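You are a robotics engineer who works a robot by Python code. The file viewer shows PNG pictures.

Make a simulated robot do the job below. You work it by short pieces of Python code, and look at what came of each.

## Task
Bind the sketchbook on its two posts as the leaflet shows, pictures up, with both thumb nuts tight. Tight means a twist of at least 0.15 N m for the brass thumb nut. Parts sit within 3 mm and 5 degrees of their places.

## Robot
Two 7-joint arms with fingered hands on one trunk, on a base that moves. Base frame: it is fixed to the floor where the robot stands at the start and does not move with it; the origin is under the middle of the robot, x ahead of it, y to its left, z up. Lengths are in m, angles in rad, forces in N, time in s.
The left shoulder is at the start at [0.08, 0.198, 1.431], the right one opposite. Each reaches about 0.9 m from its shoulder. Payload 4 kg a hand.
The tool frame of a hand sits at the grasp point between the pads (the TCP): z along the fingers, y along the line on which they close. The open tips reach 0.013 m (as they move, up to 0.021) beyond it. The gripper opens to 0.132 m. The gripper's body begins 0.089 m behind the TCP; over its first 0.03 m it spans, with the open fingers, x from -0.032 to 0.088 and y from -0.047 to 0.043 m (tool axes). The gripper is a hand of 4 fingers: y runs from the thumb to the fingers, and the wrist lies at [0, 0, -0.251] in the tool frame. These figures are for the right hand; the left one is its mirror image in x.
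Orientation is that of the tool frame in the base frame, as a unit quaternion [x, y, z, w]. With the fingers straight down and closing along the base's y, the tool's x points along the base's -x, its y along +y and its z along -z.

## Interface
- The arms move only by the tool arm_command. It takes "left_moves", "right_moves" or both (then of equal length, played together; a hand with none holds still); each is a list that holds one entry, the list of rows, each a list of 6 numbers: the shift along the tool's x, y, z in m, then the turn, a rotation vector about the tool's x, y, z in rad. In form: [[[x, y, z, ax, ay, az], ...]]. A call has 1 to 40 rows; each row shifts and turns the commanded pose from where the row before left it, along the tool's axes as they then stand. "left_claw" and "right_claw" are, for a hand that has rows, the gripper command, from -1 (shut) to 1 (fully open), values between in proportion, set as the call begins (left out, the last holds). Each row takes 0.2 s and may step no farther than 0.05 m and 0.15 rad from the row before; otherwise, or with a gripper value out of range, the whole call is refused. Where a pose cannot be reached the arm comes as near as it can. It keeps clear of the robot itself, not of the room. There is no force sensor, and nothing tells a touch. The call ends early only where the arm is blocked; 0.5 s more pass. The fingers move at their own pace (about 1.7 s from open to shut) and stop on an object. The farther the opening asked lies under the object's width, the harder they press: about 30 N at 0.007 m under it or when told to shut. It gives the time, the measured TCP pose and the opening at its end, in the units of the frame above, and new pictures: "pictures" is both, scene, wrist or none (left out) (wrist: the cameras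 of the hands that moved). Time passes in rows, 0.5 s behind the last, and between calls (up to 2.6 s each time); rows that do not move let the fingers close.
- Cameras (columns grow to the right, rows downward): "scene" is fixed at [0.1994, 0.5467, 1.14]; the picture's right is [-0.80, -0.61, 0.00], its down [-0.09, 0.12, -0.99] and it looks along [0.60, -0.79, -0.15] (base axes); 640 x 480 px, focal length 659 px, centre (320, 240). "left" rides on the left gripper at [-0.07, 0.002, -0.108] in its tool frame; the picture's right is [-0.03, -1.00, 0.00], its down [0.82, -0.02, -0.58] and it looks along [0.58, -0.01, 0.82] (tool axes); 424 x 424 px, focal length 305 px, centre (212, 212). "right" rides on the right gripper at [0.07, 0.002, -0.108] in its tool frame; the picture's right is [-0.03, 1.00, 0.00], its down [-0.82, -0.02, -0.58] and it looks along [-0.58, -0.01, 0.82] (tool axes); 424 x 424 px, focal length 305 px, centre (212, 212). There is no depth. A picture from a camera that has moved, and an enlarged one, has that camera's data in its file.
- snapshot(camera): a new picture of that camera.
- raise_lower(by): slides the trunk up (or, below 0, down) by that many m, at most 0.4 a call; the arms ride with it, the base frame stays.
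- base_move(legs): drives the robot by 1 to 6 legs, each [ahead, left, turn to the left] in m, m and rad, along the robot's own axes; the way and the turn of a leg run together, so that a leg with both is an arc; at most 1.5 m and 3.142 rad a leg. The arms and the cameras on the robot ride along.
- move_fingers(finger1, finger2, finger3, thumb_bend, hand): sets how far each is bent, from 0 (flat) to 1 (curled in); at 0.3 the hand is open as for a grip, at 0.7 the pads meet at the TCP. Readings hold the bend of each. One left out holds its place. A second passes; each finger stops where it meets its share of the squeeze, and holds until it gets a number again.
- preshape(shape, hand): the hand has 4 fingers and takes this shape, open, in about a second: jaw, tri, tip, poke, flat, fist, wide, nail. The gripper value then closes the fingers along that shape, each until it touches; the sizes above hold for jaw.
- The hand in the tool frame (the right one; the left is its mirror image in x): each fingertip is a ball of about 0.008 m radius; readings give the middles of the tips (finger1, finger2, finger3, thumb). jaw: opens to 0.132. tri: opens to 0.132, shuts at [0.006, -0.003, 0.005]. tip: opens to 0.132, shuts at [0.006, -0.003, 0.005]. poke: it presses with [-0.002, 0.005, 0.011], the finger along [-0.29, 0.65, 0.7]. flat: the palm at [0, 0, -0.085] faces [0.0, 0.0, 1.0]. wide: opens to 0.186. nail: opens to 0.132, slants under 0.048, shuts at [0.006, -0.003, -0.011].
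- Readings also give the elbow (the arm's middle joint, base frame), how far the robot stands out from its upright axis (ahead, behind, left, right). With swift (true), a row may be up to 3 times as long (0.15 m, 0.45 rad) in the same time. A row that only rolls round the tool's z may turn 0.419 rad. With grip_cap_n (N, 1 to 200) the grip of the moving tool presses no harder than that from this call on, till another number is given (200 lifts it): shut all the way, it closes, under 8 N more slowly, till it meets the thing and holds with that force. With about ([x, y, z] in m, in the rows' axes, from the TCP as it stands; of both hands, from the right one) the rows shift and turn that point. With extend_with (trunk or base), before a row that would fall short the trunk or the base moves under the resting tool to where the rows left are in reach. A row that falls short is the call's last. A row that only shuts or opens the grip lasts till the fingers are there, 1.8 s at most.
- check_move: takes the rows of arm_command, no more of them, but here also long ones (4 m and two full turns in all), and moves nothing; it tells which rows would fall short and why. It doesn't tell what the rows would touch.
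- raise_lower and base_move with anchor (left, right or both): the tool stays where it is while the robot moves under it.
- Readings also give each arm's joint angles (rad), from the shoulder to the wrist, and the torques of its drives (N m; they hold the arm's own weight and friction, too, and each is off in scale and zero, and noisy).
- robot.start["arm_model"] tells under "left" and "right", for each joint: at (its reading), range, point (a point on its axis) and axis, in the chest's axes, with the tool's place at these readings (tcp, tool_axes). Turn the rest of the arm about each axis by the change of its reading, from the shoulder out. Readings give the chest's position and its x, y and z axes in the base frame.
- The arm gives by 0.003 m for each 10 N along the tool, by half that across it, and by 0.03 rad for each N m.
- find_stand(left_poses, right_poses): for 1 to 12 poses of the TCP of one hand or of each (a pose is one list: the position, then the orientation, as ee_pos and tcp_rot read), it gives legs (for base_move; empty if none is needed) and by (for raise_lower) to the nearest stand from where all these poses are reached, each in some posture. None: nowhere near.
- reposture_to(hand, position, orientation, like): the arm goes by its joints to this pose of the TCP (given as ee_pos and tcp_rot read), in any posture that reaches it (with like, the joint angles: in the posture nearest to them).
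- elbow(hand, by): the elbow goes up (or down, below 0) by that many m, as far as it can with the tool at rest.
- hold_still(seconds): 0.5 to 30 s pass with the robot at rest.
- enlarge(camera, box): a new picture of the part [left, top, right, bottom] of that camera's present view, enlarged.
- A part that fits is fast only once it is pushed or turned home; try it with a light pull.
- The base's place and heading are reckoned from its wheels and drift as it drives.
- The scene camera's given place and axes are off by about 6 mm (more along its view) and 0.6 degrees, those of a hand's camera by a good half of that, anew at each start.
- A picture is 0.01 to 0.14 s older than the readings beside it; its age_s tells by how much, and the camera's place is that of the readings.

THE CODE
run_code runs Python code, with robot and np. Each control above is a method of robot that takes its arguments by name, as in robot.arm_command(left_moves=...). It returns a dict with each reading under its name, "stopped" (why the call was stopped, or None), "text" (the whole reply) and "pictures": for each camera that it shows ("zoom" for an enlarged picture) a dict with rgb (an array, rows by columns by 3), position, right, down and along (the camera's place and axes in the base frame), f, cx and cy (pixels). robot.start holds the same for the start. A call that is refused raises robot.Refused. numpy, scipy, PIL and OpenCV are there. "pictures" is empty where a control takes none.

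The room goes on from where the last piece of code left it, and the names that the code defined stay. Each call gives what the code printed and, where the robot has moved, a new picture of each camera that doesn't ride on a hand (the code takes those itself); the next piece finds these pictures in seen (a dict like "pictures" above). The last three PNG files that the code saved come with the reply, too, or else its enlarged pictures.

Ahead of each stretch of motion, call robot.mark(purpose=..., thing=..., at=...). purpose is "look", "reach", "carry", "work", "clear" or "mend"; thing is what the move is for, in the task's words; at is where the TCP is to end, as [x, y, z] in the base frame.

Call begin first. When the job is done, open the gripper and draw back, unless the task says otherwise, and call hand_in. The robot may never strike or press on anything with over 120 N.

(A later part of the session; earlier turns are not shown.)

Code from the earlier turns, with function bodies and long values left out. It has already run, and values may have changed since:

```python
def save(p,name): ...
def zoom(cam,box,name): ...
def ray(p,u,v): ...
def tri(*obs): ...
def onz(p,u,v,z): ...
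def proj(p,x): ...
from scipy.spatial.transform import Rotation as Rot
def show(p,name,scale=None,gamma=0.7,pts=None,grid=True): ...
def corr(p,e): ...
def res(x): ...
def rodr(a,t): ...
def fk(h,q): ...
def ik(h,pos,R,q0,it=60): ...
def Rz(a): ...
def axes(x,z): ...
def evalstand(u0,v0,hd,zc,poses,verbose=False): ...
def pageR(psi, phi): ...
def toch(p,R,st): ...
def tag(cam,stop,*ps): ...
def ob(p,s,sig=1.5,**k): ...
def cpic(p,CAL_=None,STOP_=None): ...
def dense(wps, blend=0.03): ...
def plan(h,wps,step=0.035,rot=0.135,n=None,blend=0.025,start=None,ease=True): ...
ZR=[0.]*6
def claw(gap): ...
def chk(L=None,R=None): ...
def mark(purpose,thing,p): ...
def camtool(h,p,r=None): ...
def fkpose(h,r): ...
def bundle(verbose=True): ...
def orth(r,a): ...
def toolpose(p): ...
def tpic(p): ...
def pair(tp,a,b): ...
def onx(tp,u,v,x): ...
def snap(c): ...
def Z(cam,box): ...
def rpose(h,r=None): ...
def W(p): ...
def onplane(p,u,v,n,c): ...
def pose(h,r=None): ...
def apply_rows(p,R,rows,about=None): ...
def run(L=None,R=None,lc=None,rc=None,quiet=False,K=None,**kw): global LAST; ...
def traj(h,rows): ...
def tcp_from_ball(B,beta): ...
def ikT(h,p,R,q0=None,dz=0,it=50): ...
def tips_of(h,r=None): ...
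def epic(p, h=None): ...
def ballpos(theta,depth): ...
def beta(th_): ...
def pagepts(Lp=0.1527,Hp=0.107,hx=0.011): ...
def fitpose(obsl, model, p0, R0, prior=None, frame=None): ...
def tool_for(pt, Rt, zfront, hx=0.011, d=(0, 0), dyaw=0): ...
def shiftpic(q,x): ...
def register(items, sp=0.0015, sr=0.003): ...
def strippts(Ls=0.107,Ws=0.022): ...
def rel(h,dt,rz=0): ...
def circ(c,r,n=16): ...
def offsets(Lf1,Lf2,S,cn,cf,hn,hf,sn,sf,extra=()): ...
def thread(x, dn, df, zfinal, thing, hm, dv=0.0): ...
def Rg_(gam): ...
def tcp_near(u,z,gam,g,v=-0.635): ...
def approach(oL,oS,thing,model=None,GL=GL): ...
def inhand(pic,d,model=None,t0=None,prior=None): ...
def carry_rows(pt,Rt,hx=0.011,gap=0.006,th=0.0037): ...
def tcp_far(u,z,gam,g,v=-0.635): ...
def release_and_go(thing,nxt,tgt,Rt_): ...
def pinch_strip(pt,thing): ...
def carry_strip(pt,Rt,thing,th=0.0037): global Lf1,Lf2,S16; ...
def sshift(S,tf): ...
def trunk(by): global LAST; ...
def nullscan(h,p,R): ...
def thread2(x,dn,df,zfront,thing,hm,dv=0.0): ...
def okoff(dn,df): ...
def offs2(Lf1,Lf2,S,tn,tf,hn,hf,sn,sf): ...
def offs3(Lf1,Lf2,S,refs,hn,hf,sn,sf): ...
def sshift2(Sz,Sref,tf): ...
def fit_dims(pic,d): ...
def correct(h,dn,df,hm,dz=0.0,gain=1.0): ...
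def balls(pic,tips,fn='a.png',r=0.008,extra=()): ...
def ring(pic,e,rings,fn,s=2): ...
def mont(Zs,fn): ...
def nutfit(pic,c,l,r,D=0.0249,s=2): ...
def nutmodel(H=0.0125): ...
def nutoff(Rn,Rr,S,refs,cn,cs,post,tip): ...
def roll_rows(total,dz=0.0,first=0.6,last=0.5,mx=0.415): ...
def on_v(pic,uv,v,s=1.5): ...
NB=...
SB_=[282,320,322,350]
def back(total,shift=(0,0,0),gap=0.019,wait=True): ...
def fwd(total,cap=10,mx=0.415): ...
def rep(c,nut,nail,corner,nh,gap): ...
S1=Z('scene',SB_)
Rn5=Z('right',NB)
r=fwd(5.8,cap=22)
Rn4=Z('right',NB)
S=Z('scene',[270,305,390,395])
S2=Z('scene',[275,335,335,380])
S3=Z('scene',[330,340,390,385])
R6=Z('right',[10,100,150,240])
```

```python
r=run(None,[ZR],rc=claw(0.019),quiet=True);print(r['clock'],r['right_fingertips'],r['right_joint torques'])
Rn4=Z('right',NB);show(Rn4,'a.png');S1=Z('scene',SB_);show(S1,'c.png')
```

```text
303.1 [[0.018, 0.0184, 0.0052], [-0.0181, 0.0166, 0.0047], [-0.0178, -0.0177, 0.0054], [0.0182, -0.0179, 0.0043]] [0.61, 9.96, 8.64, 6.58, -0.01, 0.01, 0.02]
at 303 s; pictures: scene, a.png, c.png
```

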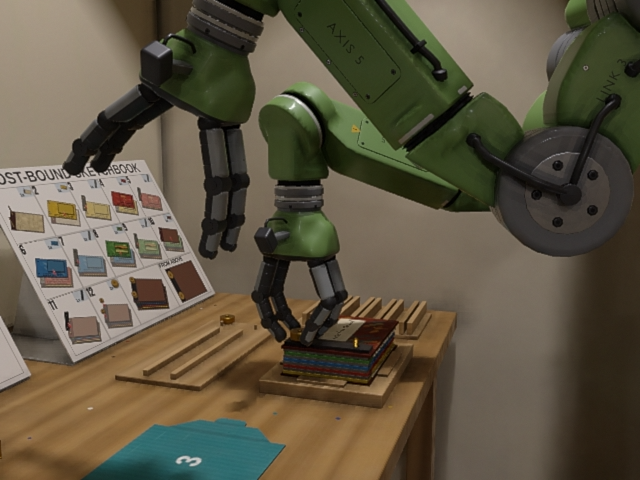

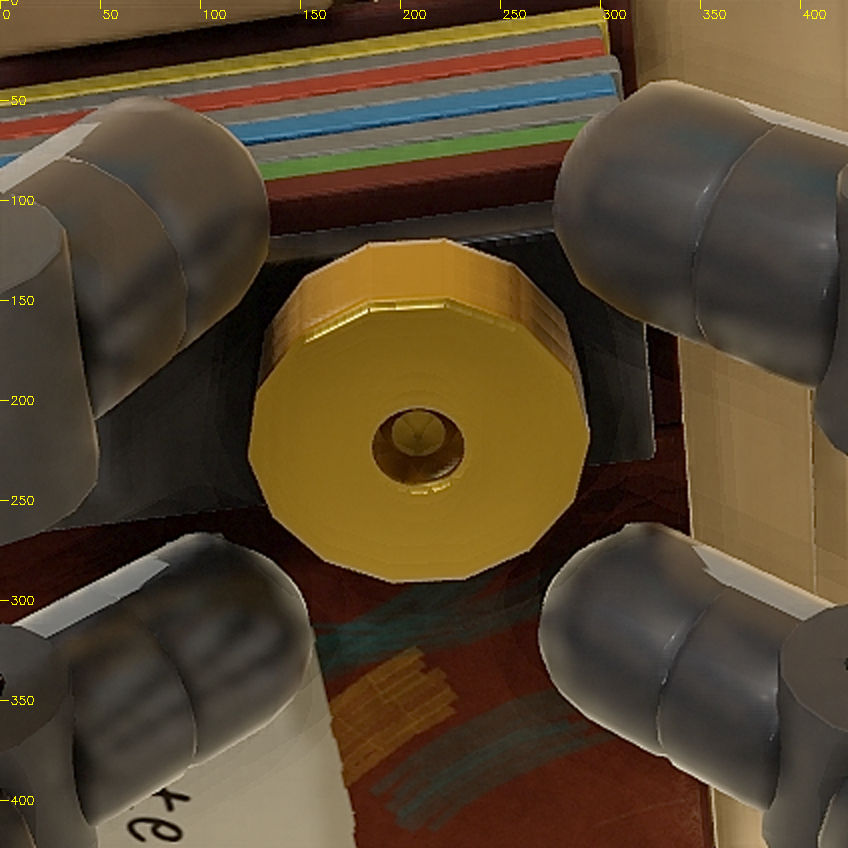

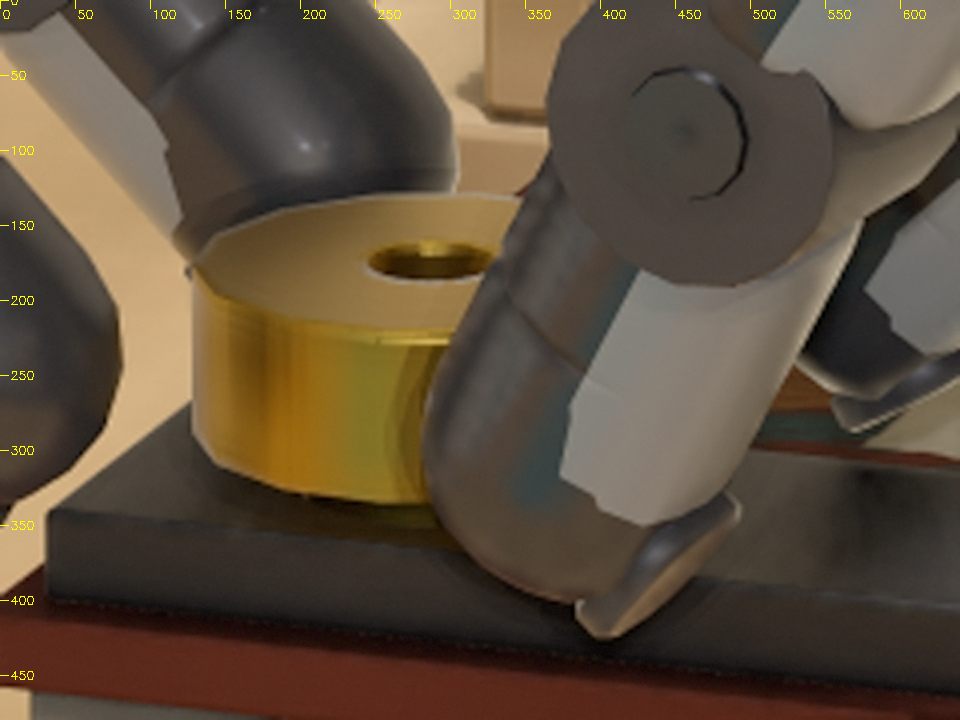

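```python
r=back(5.8,(-0.0003,0.0003,0.0005),wait=False)
Rn5=Z('right',NB);show(Rn5,'b.png');print(r['right_joint torques'])
r=fwd(1.6,cap=22,mx=0.3)
Rn4=Z('right',NB);show(Rn4,'a.png');S=Z('scene',[270,305,390,395]);show(S,'c.png')
```

```text
t 306.8 stopped None chest z 1.3917
  right est [ 0.6294 -0.2887  0.8978] read-cmd mm [ 0.1 -0.7 -0.1] mrad [-2. -0. 10.] fk-cmd [-0.9  0.8  0.7] gap 0.0196 q [-0.7  -0.25  0.97  1.04  2.36  2.2  -2.82]
[0.23, 8.86, 10.93, 6.14, -0.14, 0.17, 0.05]
t 309.6 stopped None chest z 1.3918
  right est [ 0.6295 -0.2887  0.8977] read-cmd mm [ 0.6 -0.2 -0.3] mrad [ 0. -3. -1.] fk-cmd [-1.7  1.4  1.1] gap 0.0 q [-0.7  -0.16  0.76  1.24  2.3   2.3  -1.28]
  tips [[0.0176, 0.0041, 0.0039], [-0.0182, 0.005, 0.0051], [-0.0181, -0.0039, 0.0046], [0.0196, -0.0029, 0.0037]] torques [-0.73, 8.15, 10.03, 5.74, 0.05, 0.55, 0.1]
at 310 s; pictures: scene, b.png, a.png, c.png
```

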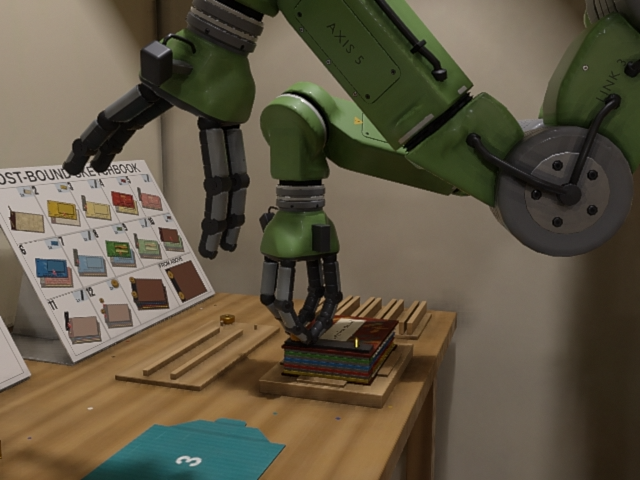

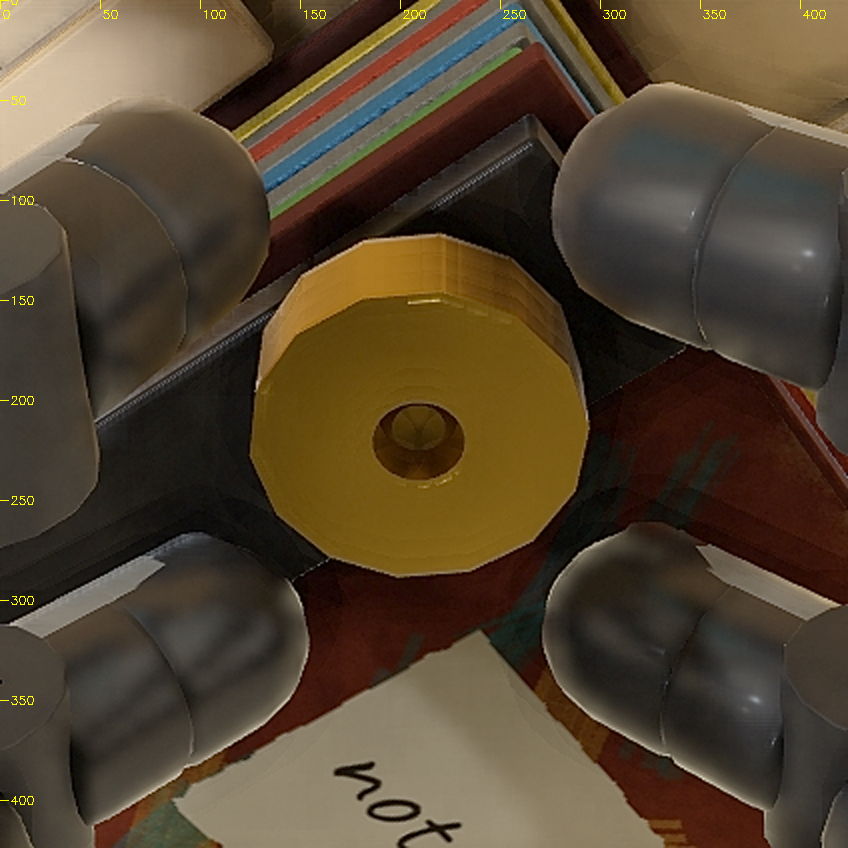

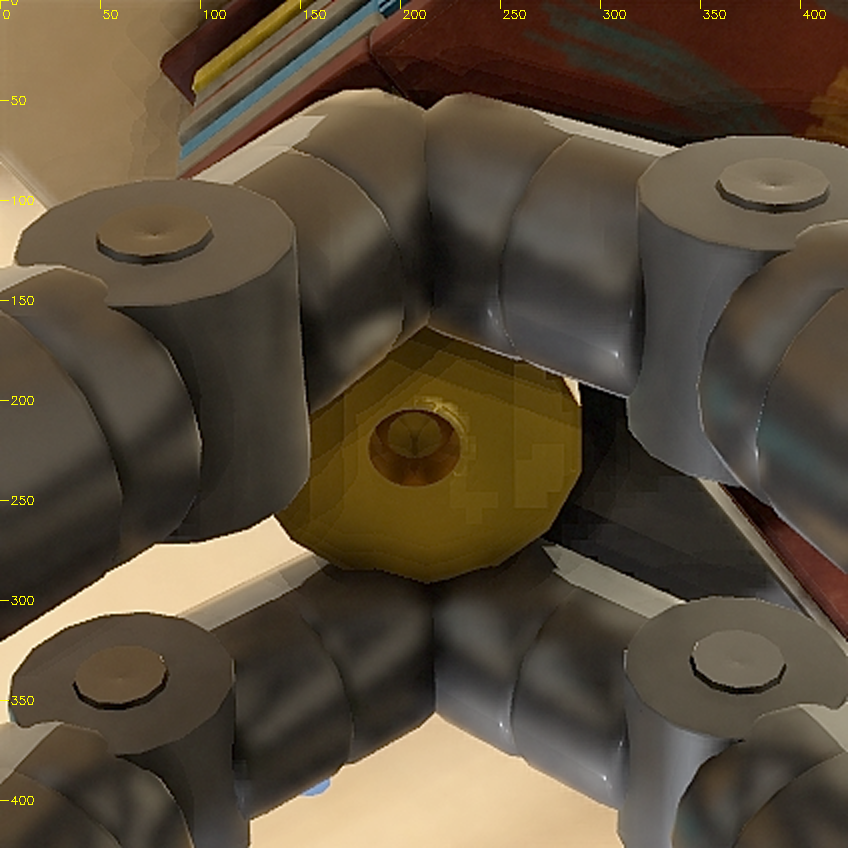

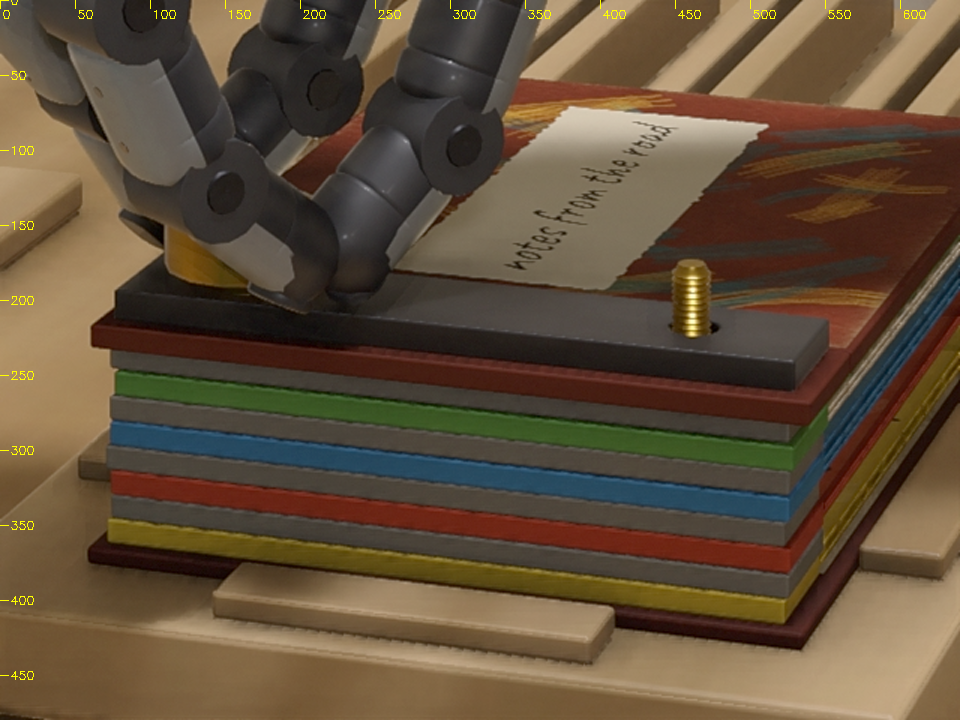

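```python
def more(total,mx=0.3):
    r=run(None,roll_rows(total,0,first=0.7,last=0.6,mx=mx));print('  tips',r['right_fingertips'],'torques',r['right_joint torques']);return r
r=more(1.6)
Rn4=Z('right',NB);show(Rn4,'a.png');S=Z('scene',[270,305,390,395]);show(S,'c.png')
```

```text
t 311.5 stopped None chest z 1.3918
  right est [ 0.6293 -0.2885  0.8975] read-cmd mm [-0.9  0.9 -0.9] mrad [-3. -0. -3.] fk-cmd [-2.   4.1  0.8] gap 0.0 q [-0.7  -0.06  0.54  1.4   2.23  2.4   0.26]
  tips [[0.0176, 0.0041, 0.0039], [-0.0181, 0.0042, 0.0053], [-0.0184, -0.003, 0.0039], [0.0188, -0.003, 0.0047]] torques [0.74, 9.02, 9.34, 5.9, -0.68, -0.07, 0.07]
at 311 s; pictures: scene, a.png, c.png
```

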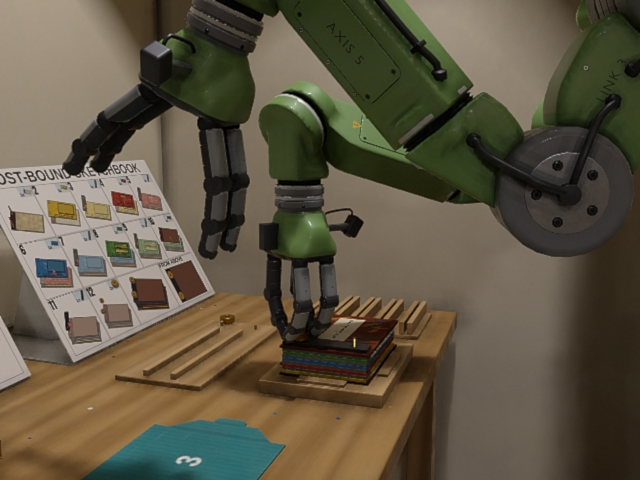

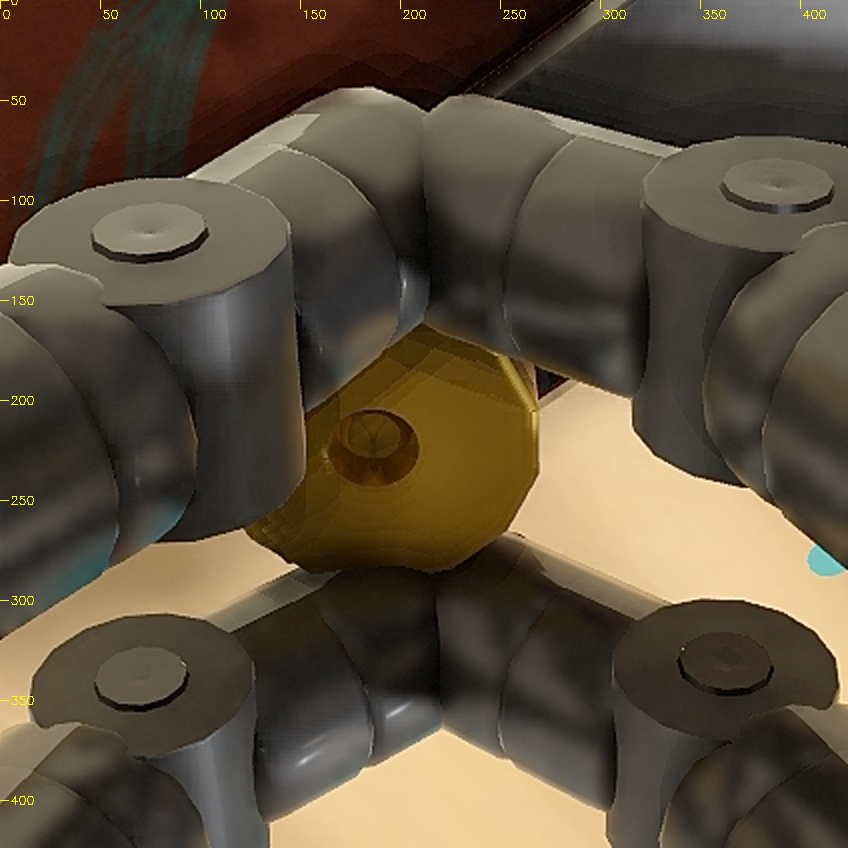

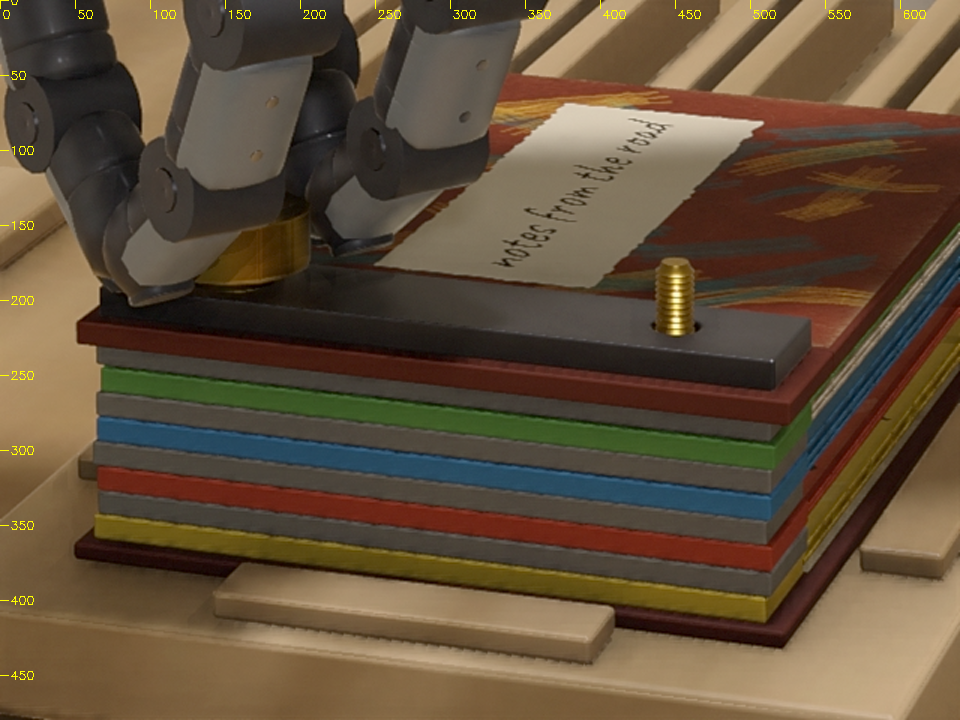

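```python
r=run(None,[ZR],rc=claw(0.034),quiet=True);print(r['clock'],r['right_fingertips'],r['right_joint torques'],pose('right')[0])
Rn4=Z('right',NB);show(Rn4,'a.png');S1=Z('scene',SB_);show(S1,'b.png');S=Z('scene',[270,305,390,395]);show(S,'c.png')
```

```text
312.5 [[0.0183, 0.0256, 0.0054], [-0.018, 0.0241, 0.0054], [-0.018, -0.0259, 0.0056], [0.0192, -0.0247, 0.0043]] [0.05, 9.24, 9.8, 6.42, -0.13, 0.1, 0.04] [ 0.6294 -0.2886  0.8977]
at 313 s; pictures: scene, a.png, b.png, c.png
```

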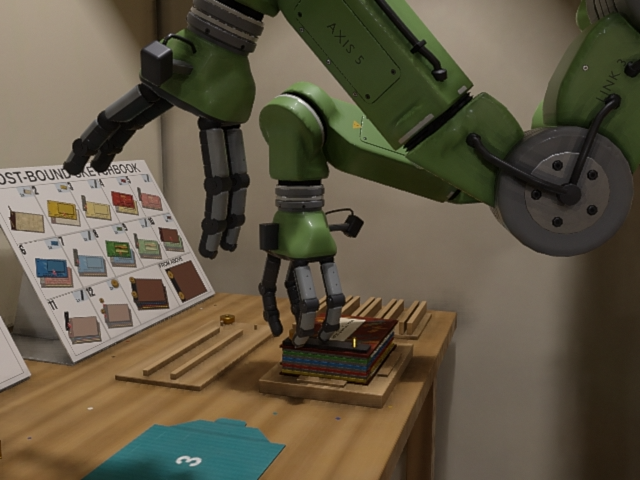

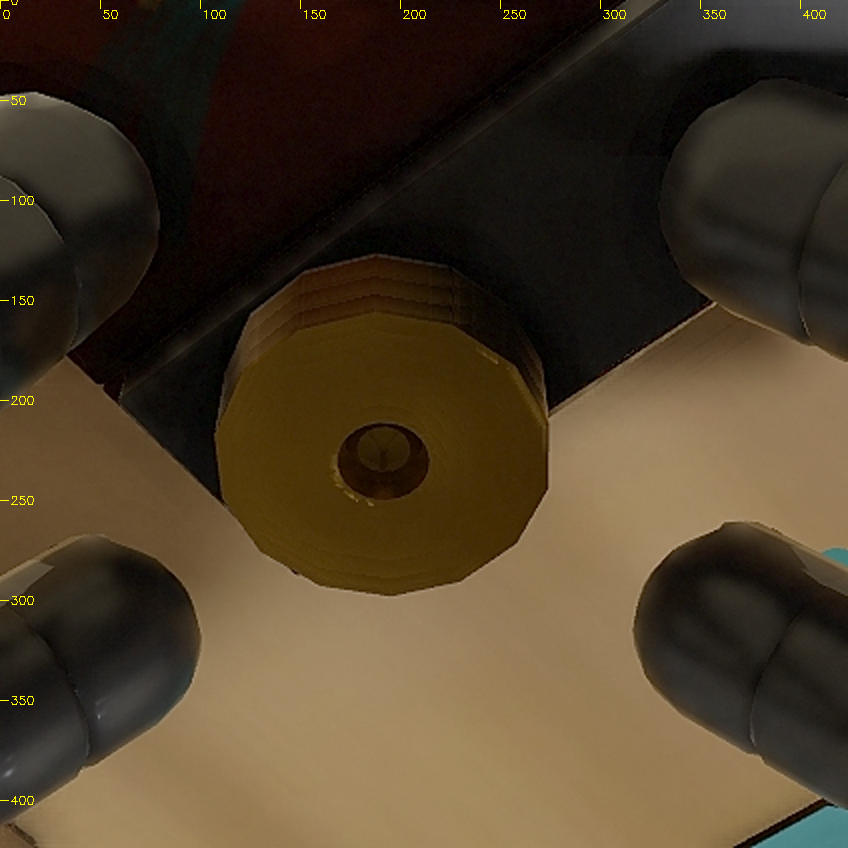

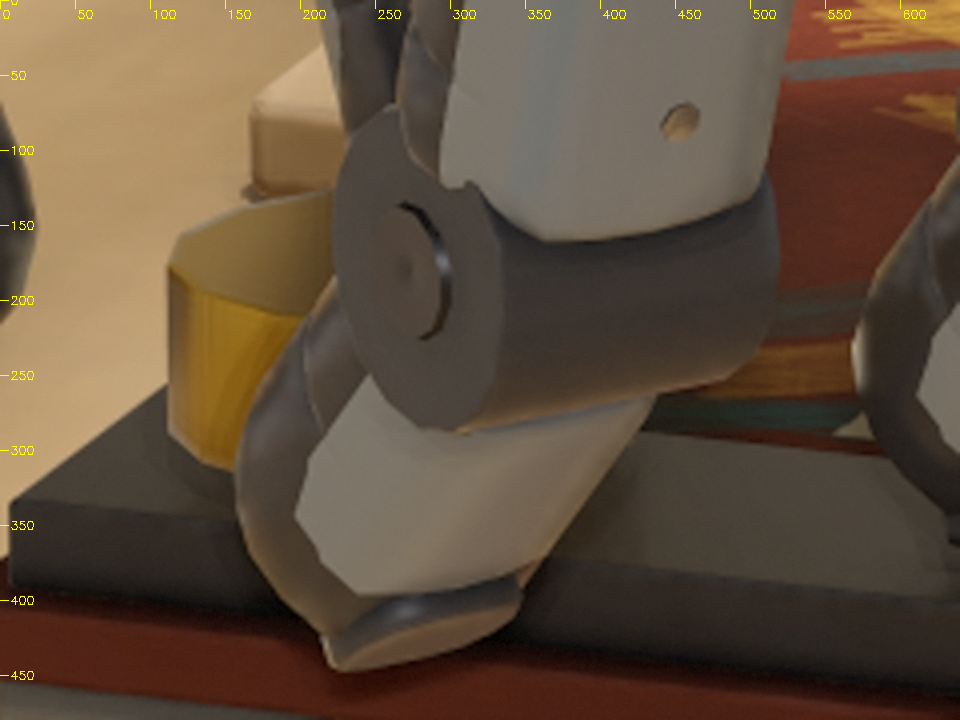

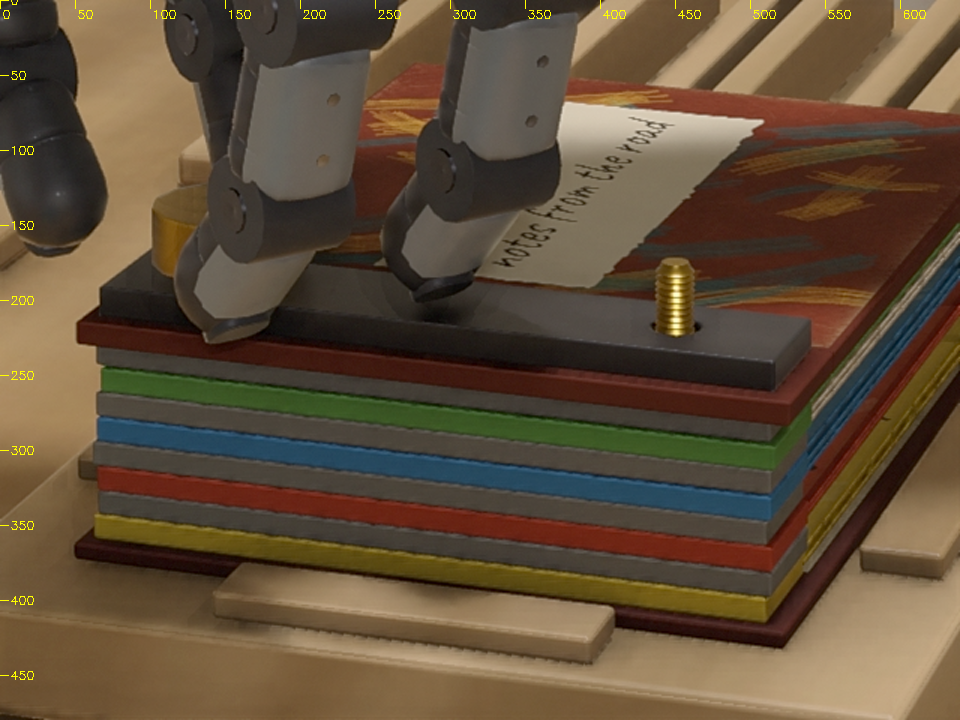

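```python
p_,R_=pose('right');c1=cpic(S1)
def nut_xy(pic,c,z,s=2):
    o,d=ray(tpic(pic),c[0]/s,c[1]/s);return o+d*(z-o[2])/d[2]
n1=nutfit(Rn4,(383,461),(215,465),(551,455),0.0243)
f2=np.array([0.6297,-0.2908,0])+R_@(np.array([-0.018,0.027,0])-[n1[0],n1[1],0]);print('nail',on_v(c1,(340,670),f2[1]),f2)
n1=nut_xy(Rn4,(383,461),0.003);print(n1)
d=np.array([n1[0]-0.0183,n1[1],0.0008])
rows=[[d[0]*0.25,d[1],0,0,0,0],[d[0]*0.45,0,0,0,0,0],[d[0]*0.3,0,0,0,0,0]]
rows=[list(map(float,r_)) for r_ in rows]
pq,Rq=apply_rows(p_,R_,rows)
# same end pose, turned 0.3 rad further about the nut, reached in one flowing move
Rz_=Rot.from_rotvec([0,0,0.3]).as_matrix();c_=pq+Rq@np.array([0.0183,0,0]);R2=Rq@Rz_;p2=c_-R2@np.array([0.0183,0,0])+[0,0,-0.0008]
rows=[[0,float(d[1]),0,0,0,0]];st_=apply_rows(p_,R_,rows);rows+=plan('right',[(p2,R2)],step=0.008,rot=0.11,start=st_)
for pp,RR_ in traj('right',rows): print((RR_.T@(c_-pp)).round(4))
mark('work','first brass thumb nut',p2)
r=run(None,rows,rc=claw(0.036))
NB2=[152,105,272,225]
Rn4=Z('right',NB2);show(Rn4,'a.png');S1=Z('scene',SB_);show(S1,'b.png')
```

```text
nut top in tool [ 0.0001 -0.0026  0.0026] mid of rim [ 0.0002 -0.0027  0.0026]
nail [ 0.6225 -0.2582  0.8829] [ 0.6177 -0.2582 -0.0001]
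[-0.0001 -0.0027  0.003 ]
[-0.0001 -0.0027  0.    ]
[-0.0001  0.     -0.    ]
[ 0.0035  0.0009 -0.0002]
[ 0.0096  0.0014 -0.0004]
[ 0.0158  0.0006 -0.0007]
[ 0.0183 -0.     -0.0008]
t 314.1 stopped None chest z 1.391
  right est [ 0.6462 -0.2795  0.8967] read-cmd mm [-1.8  0.9 -0.4] mrad [ 4.  1. -1.] fk-cmd [-2.8  2.  -0.5] gap 0.0363 q [-0.7   0.03  0.47  1.37  2.25  2.38  0.57]
at 314 s; pictures: scene, a.png, b.png
```

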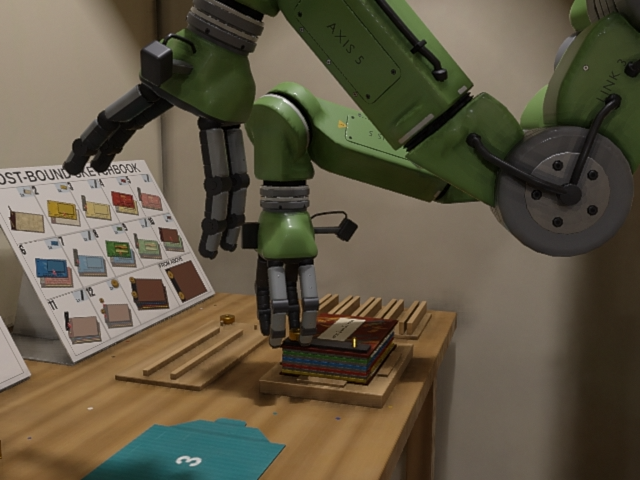

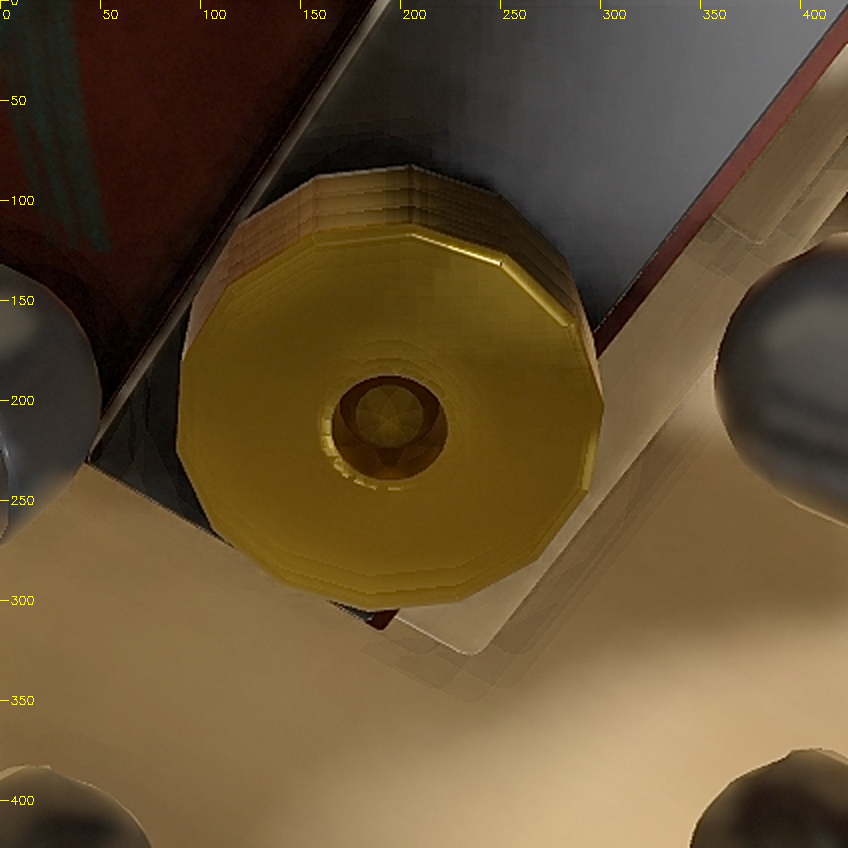

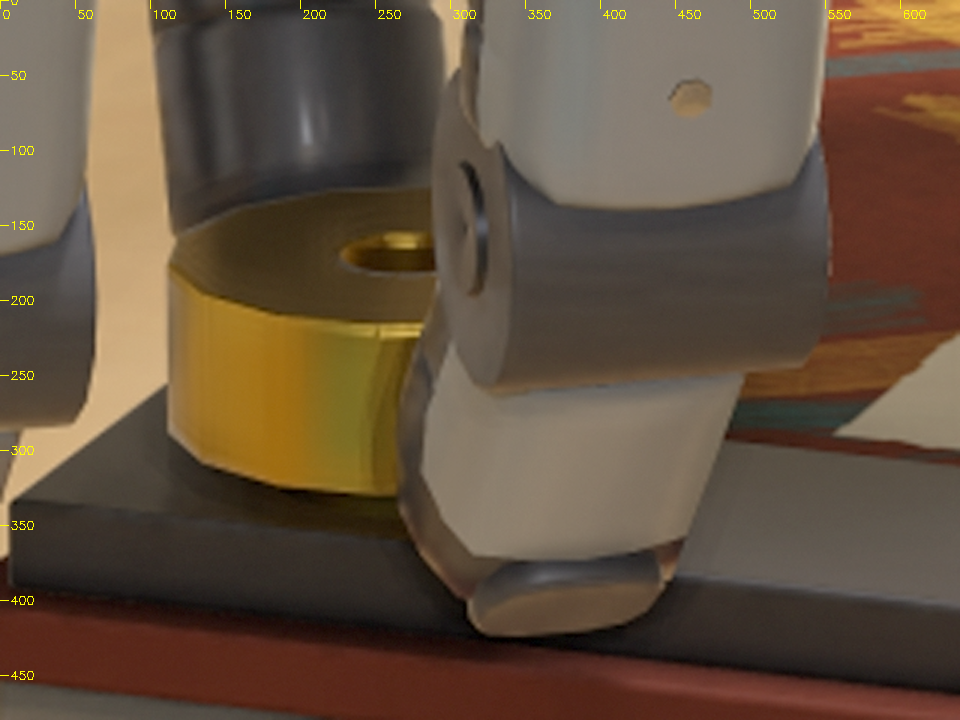

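```python
n1=nutfit(Rn4,(390,428),(176,447),(604,407),0.0246)
d=[n1[0]-0.0184,n1[1],0];print(d)
if np.abs(d).max()>0.0006: run(None,[[float(d[0]*0.7),float(d[1]*0.7),0,0,0,0]],quiet=True)
r=run(None,[ZR],rc=claw(0.012),grip_cap_n=14);print(r['right_fingertips'],r['right_joint torques'])
Rn4=Z('right',NB2);show(Rn4,'a.png');S=Z('scene',[270,305,390,395]);show(S,'c.png')
```

```text
nut top in tool [ 0.0175 -0.0012  0.0023] mid of rim [ 0.0176 -0.0013  0.0023]
[np.float64(-0.0008858896251537768), np.float64(-0.001188726845564878), 0]
t 315.9 stopped None chest z 1.391
  right est [ 0.647  -0.2793  0.8965] read-cmd mm [-0.5  0.8 -0.3] mrad [0. 0. 1.] fk-cmd [-2.3  0.5 -0.4] gap 0.0188 q [-0.7   0.04  0.47  1.36  2.25  2.38  0.56]
[[0.018, 0.0183, 0.0049], [-0.0182, 0.0117, 0.0045], [-0.0186, -0.0104, 0.0034], [0.0177, -0.0183, 0.0044]] [0.36, 11.02, 9.78, 6.41, -0.07, -0.06, 0.05]
at 316 s; pictures: scene, a.png, c.png
```

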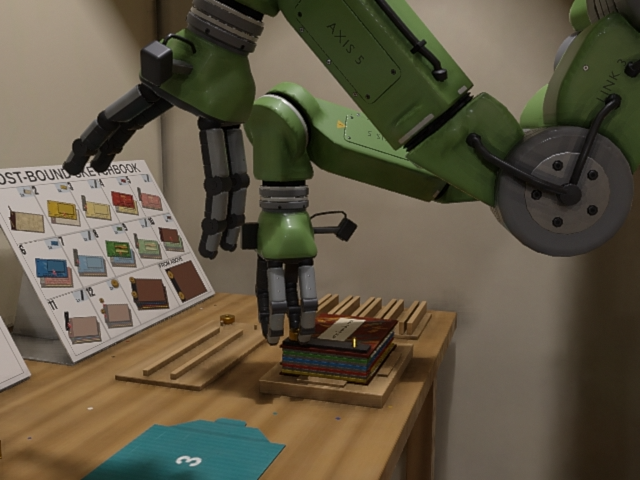

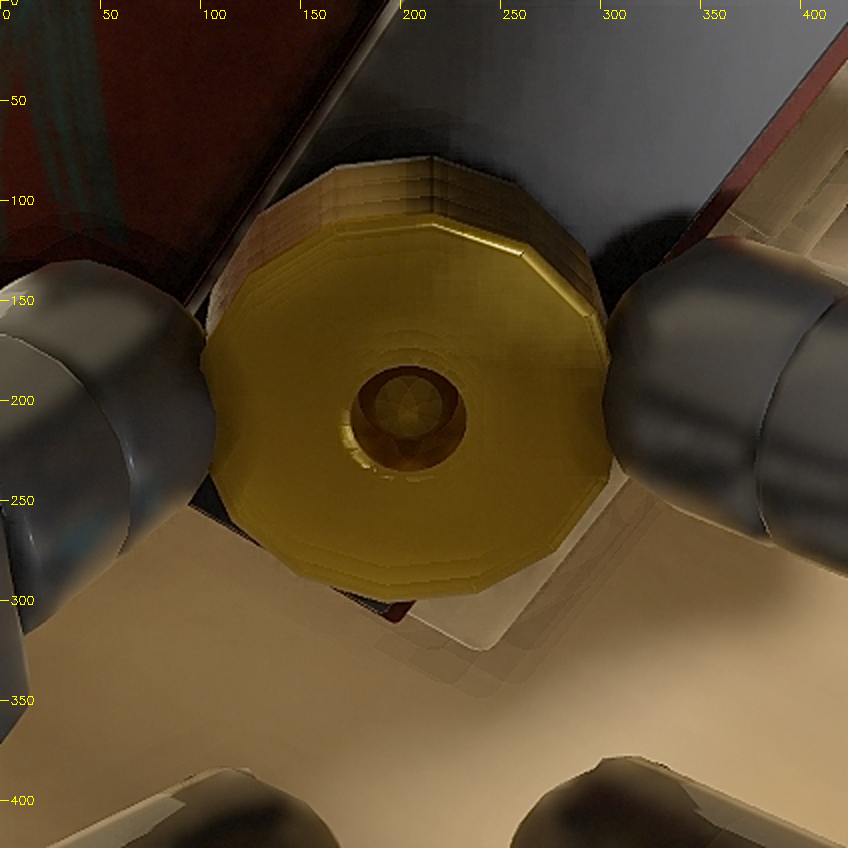

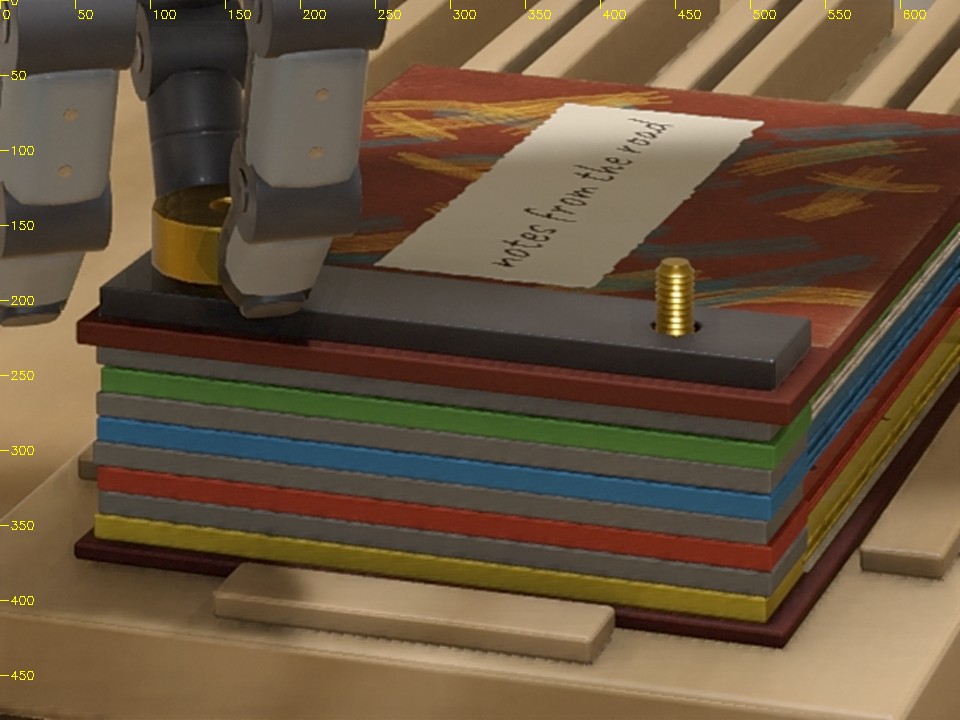

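```python
def twist(a,AB,mx=0.125):
    r=run(None,roll_rows(a,0,first=0.7,last=0.6,mx=mx),about=AB);print('  tips',r['right_fingertips'],'torques',r['right_joint torques']);return r
AB=[0.0183,-0.0002,0]
r=twist(0.5,AB)
Rn4=Z('right',NB2);show(Rn4,'a.png');S=Z('scene',[270,305,390,395]);show(S,'c.png')
```

```text
t 317.4 stopped None chest z 1.391
  right est [ 0.6503 -0.2875  0.8969] read-cmd mm [0.5 1.1 1.5] mrad [-2. -4.  1.] fk-cmd [-0.6  0.7  0.2] gap 0.016 q [-0.68  0.06  0.41  1.41  2.23  2.4   1.03]
  tips [[0.018, 0.0169, 0.0046], [-0.018, 0.0057, 0.0008], [-0.0181, -0.0056, 0.0014], [0.0193, -0.0165, 0.0051]] torques [0.29, 11.98, 11.15, 7.71, -0.2, -0.28, 0.1]
at 317 s; pictures: scene, a.png, c.png
```

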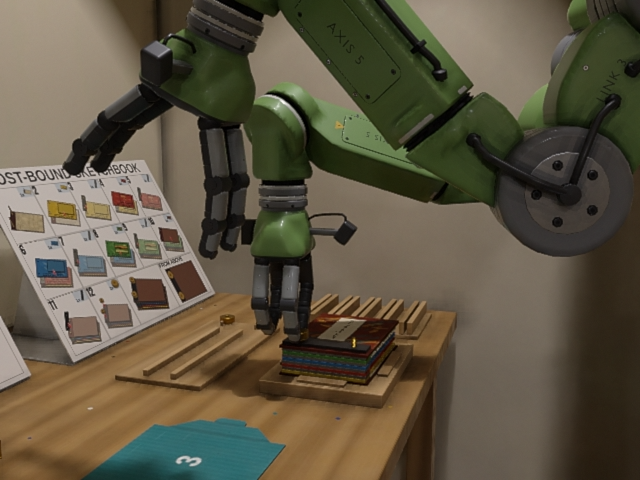

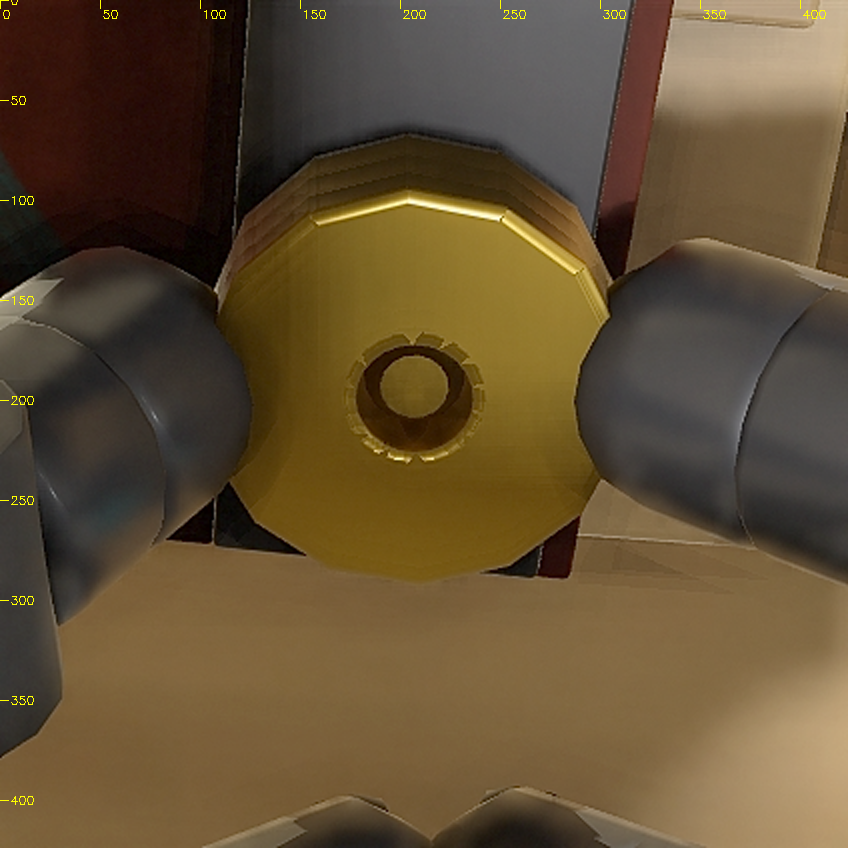

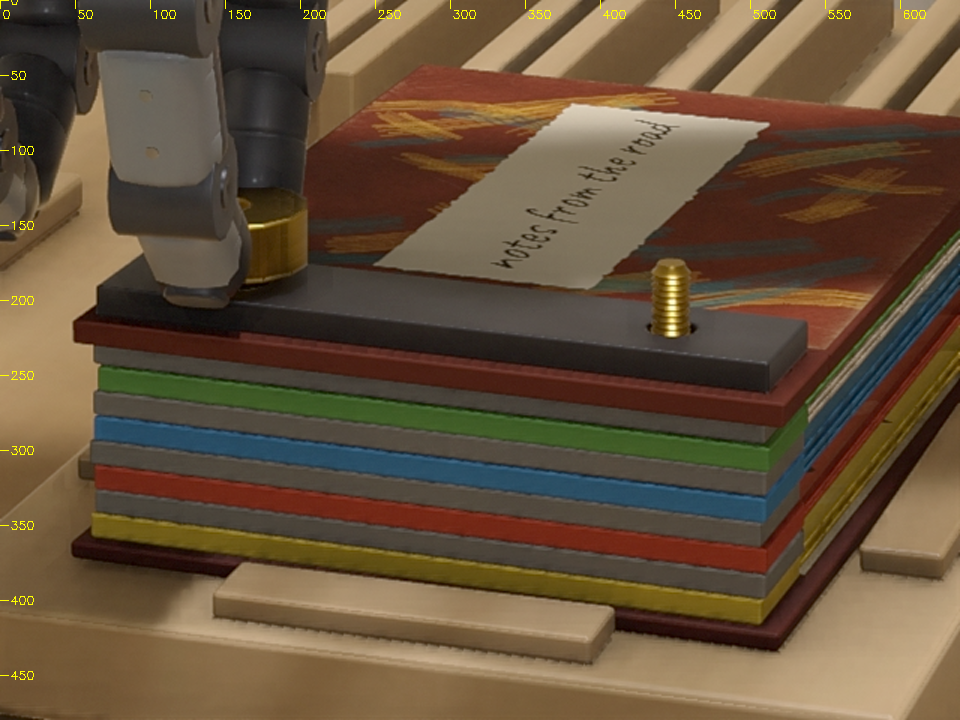

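```python
r=twist(0.5,[0.019,0,0])
Rn4=Z('right',NB2);show(Rn4,'a.png');S=Z('scene',[270,305,390,395]);show(S,'c.png')
```

```text
t 318.9 stopped None chest z 1.391
  right est [ 0.6492 -0.2968  0.8967] read-cmd mm [ 0.8  0.1 -1. ] mrad [-1. -6.  3.] fk-cmd [-0.6  0.6  0. ] gap 0.0156 q [-0.66  0.07  0.36  1.47  2.22  2.42  1.49]
  tips [[0.018, 0.0169, 0.0046], [-0.018, 0.0057, 0.0008], [-0.0181, -0.0056, 0.0014], [0.0185, -0.016, 0.0051]] torques [0.62, 11.67, 10.13, 6.67, -0.53, -0.29, 0.07]
at 319 s; pictures: scene, a.png, c.png
```

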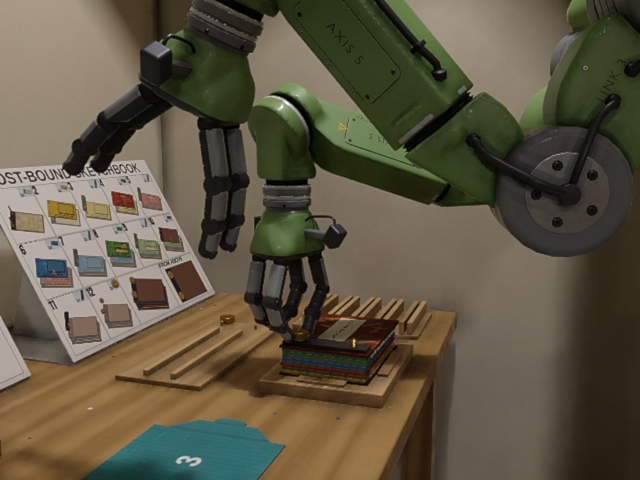

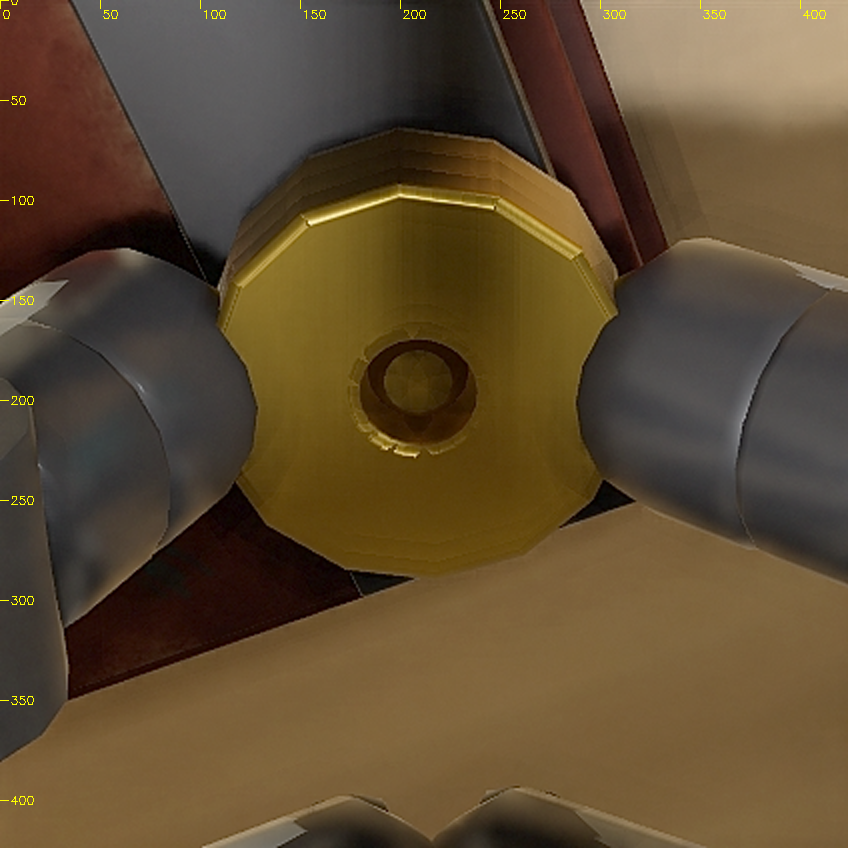

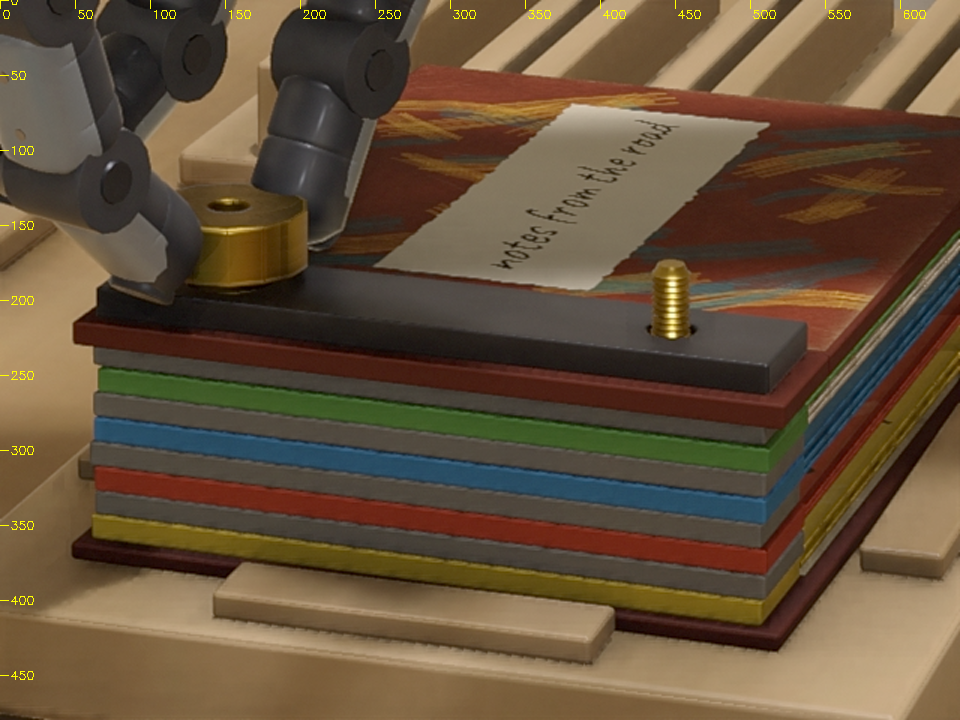

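```python
Sa=Z('scene',SB_)
r=twist(0.22,[0.0195,0,0])
Rn4=Z('right',NB2);show(Rn4,'a.png');Sb=Z('scene',SB_);show(Sa,'b.png');show(Sb,'c.png')
```

```text
t 319.8 stopped None chest z 1.391
  right est [ 0.6472 -0.3006  0.8969] read-cmd mm [ 0.4 -0.3  0.8] mrad [ 2. -2.  2.] fk-cmd [-0.6  0.3 -0. ] gap 0.0155 q [-0.65  0.07  0.34  1.49  2.21  2.43  1.7 ]
  tips [[0.018, 0.0169, 0.0046], [-0.018, 0.0057, 0.0008], [-0.0181, -0.0056, 0.0014], [0.0183, -0.0158, 0.005]] torques [0.12, 11.16, 10.26, 7.2, -0.26, -0.06, 0.16]
at 320 s; pictures: scene, a.png, b.png, c.png
```

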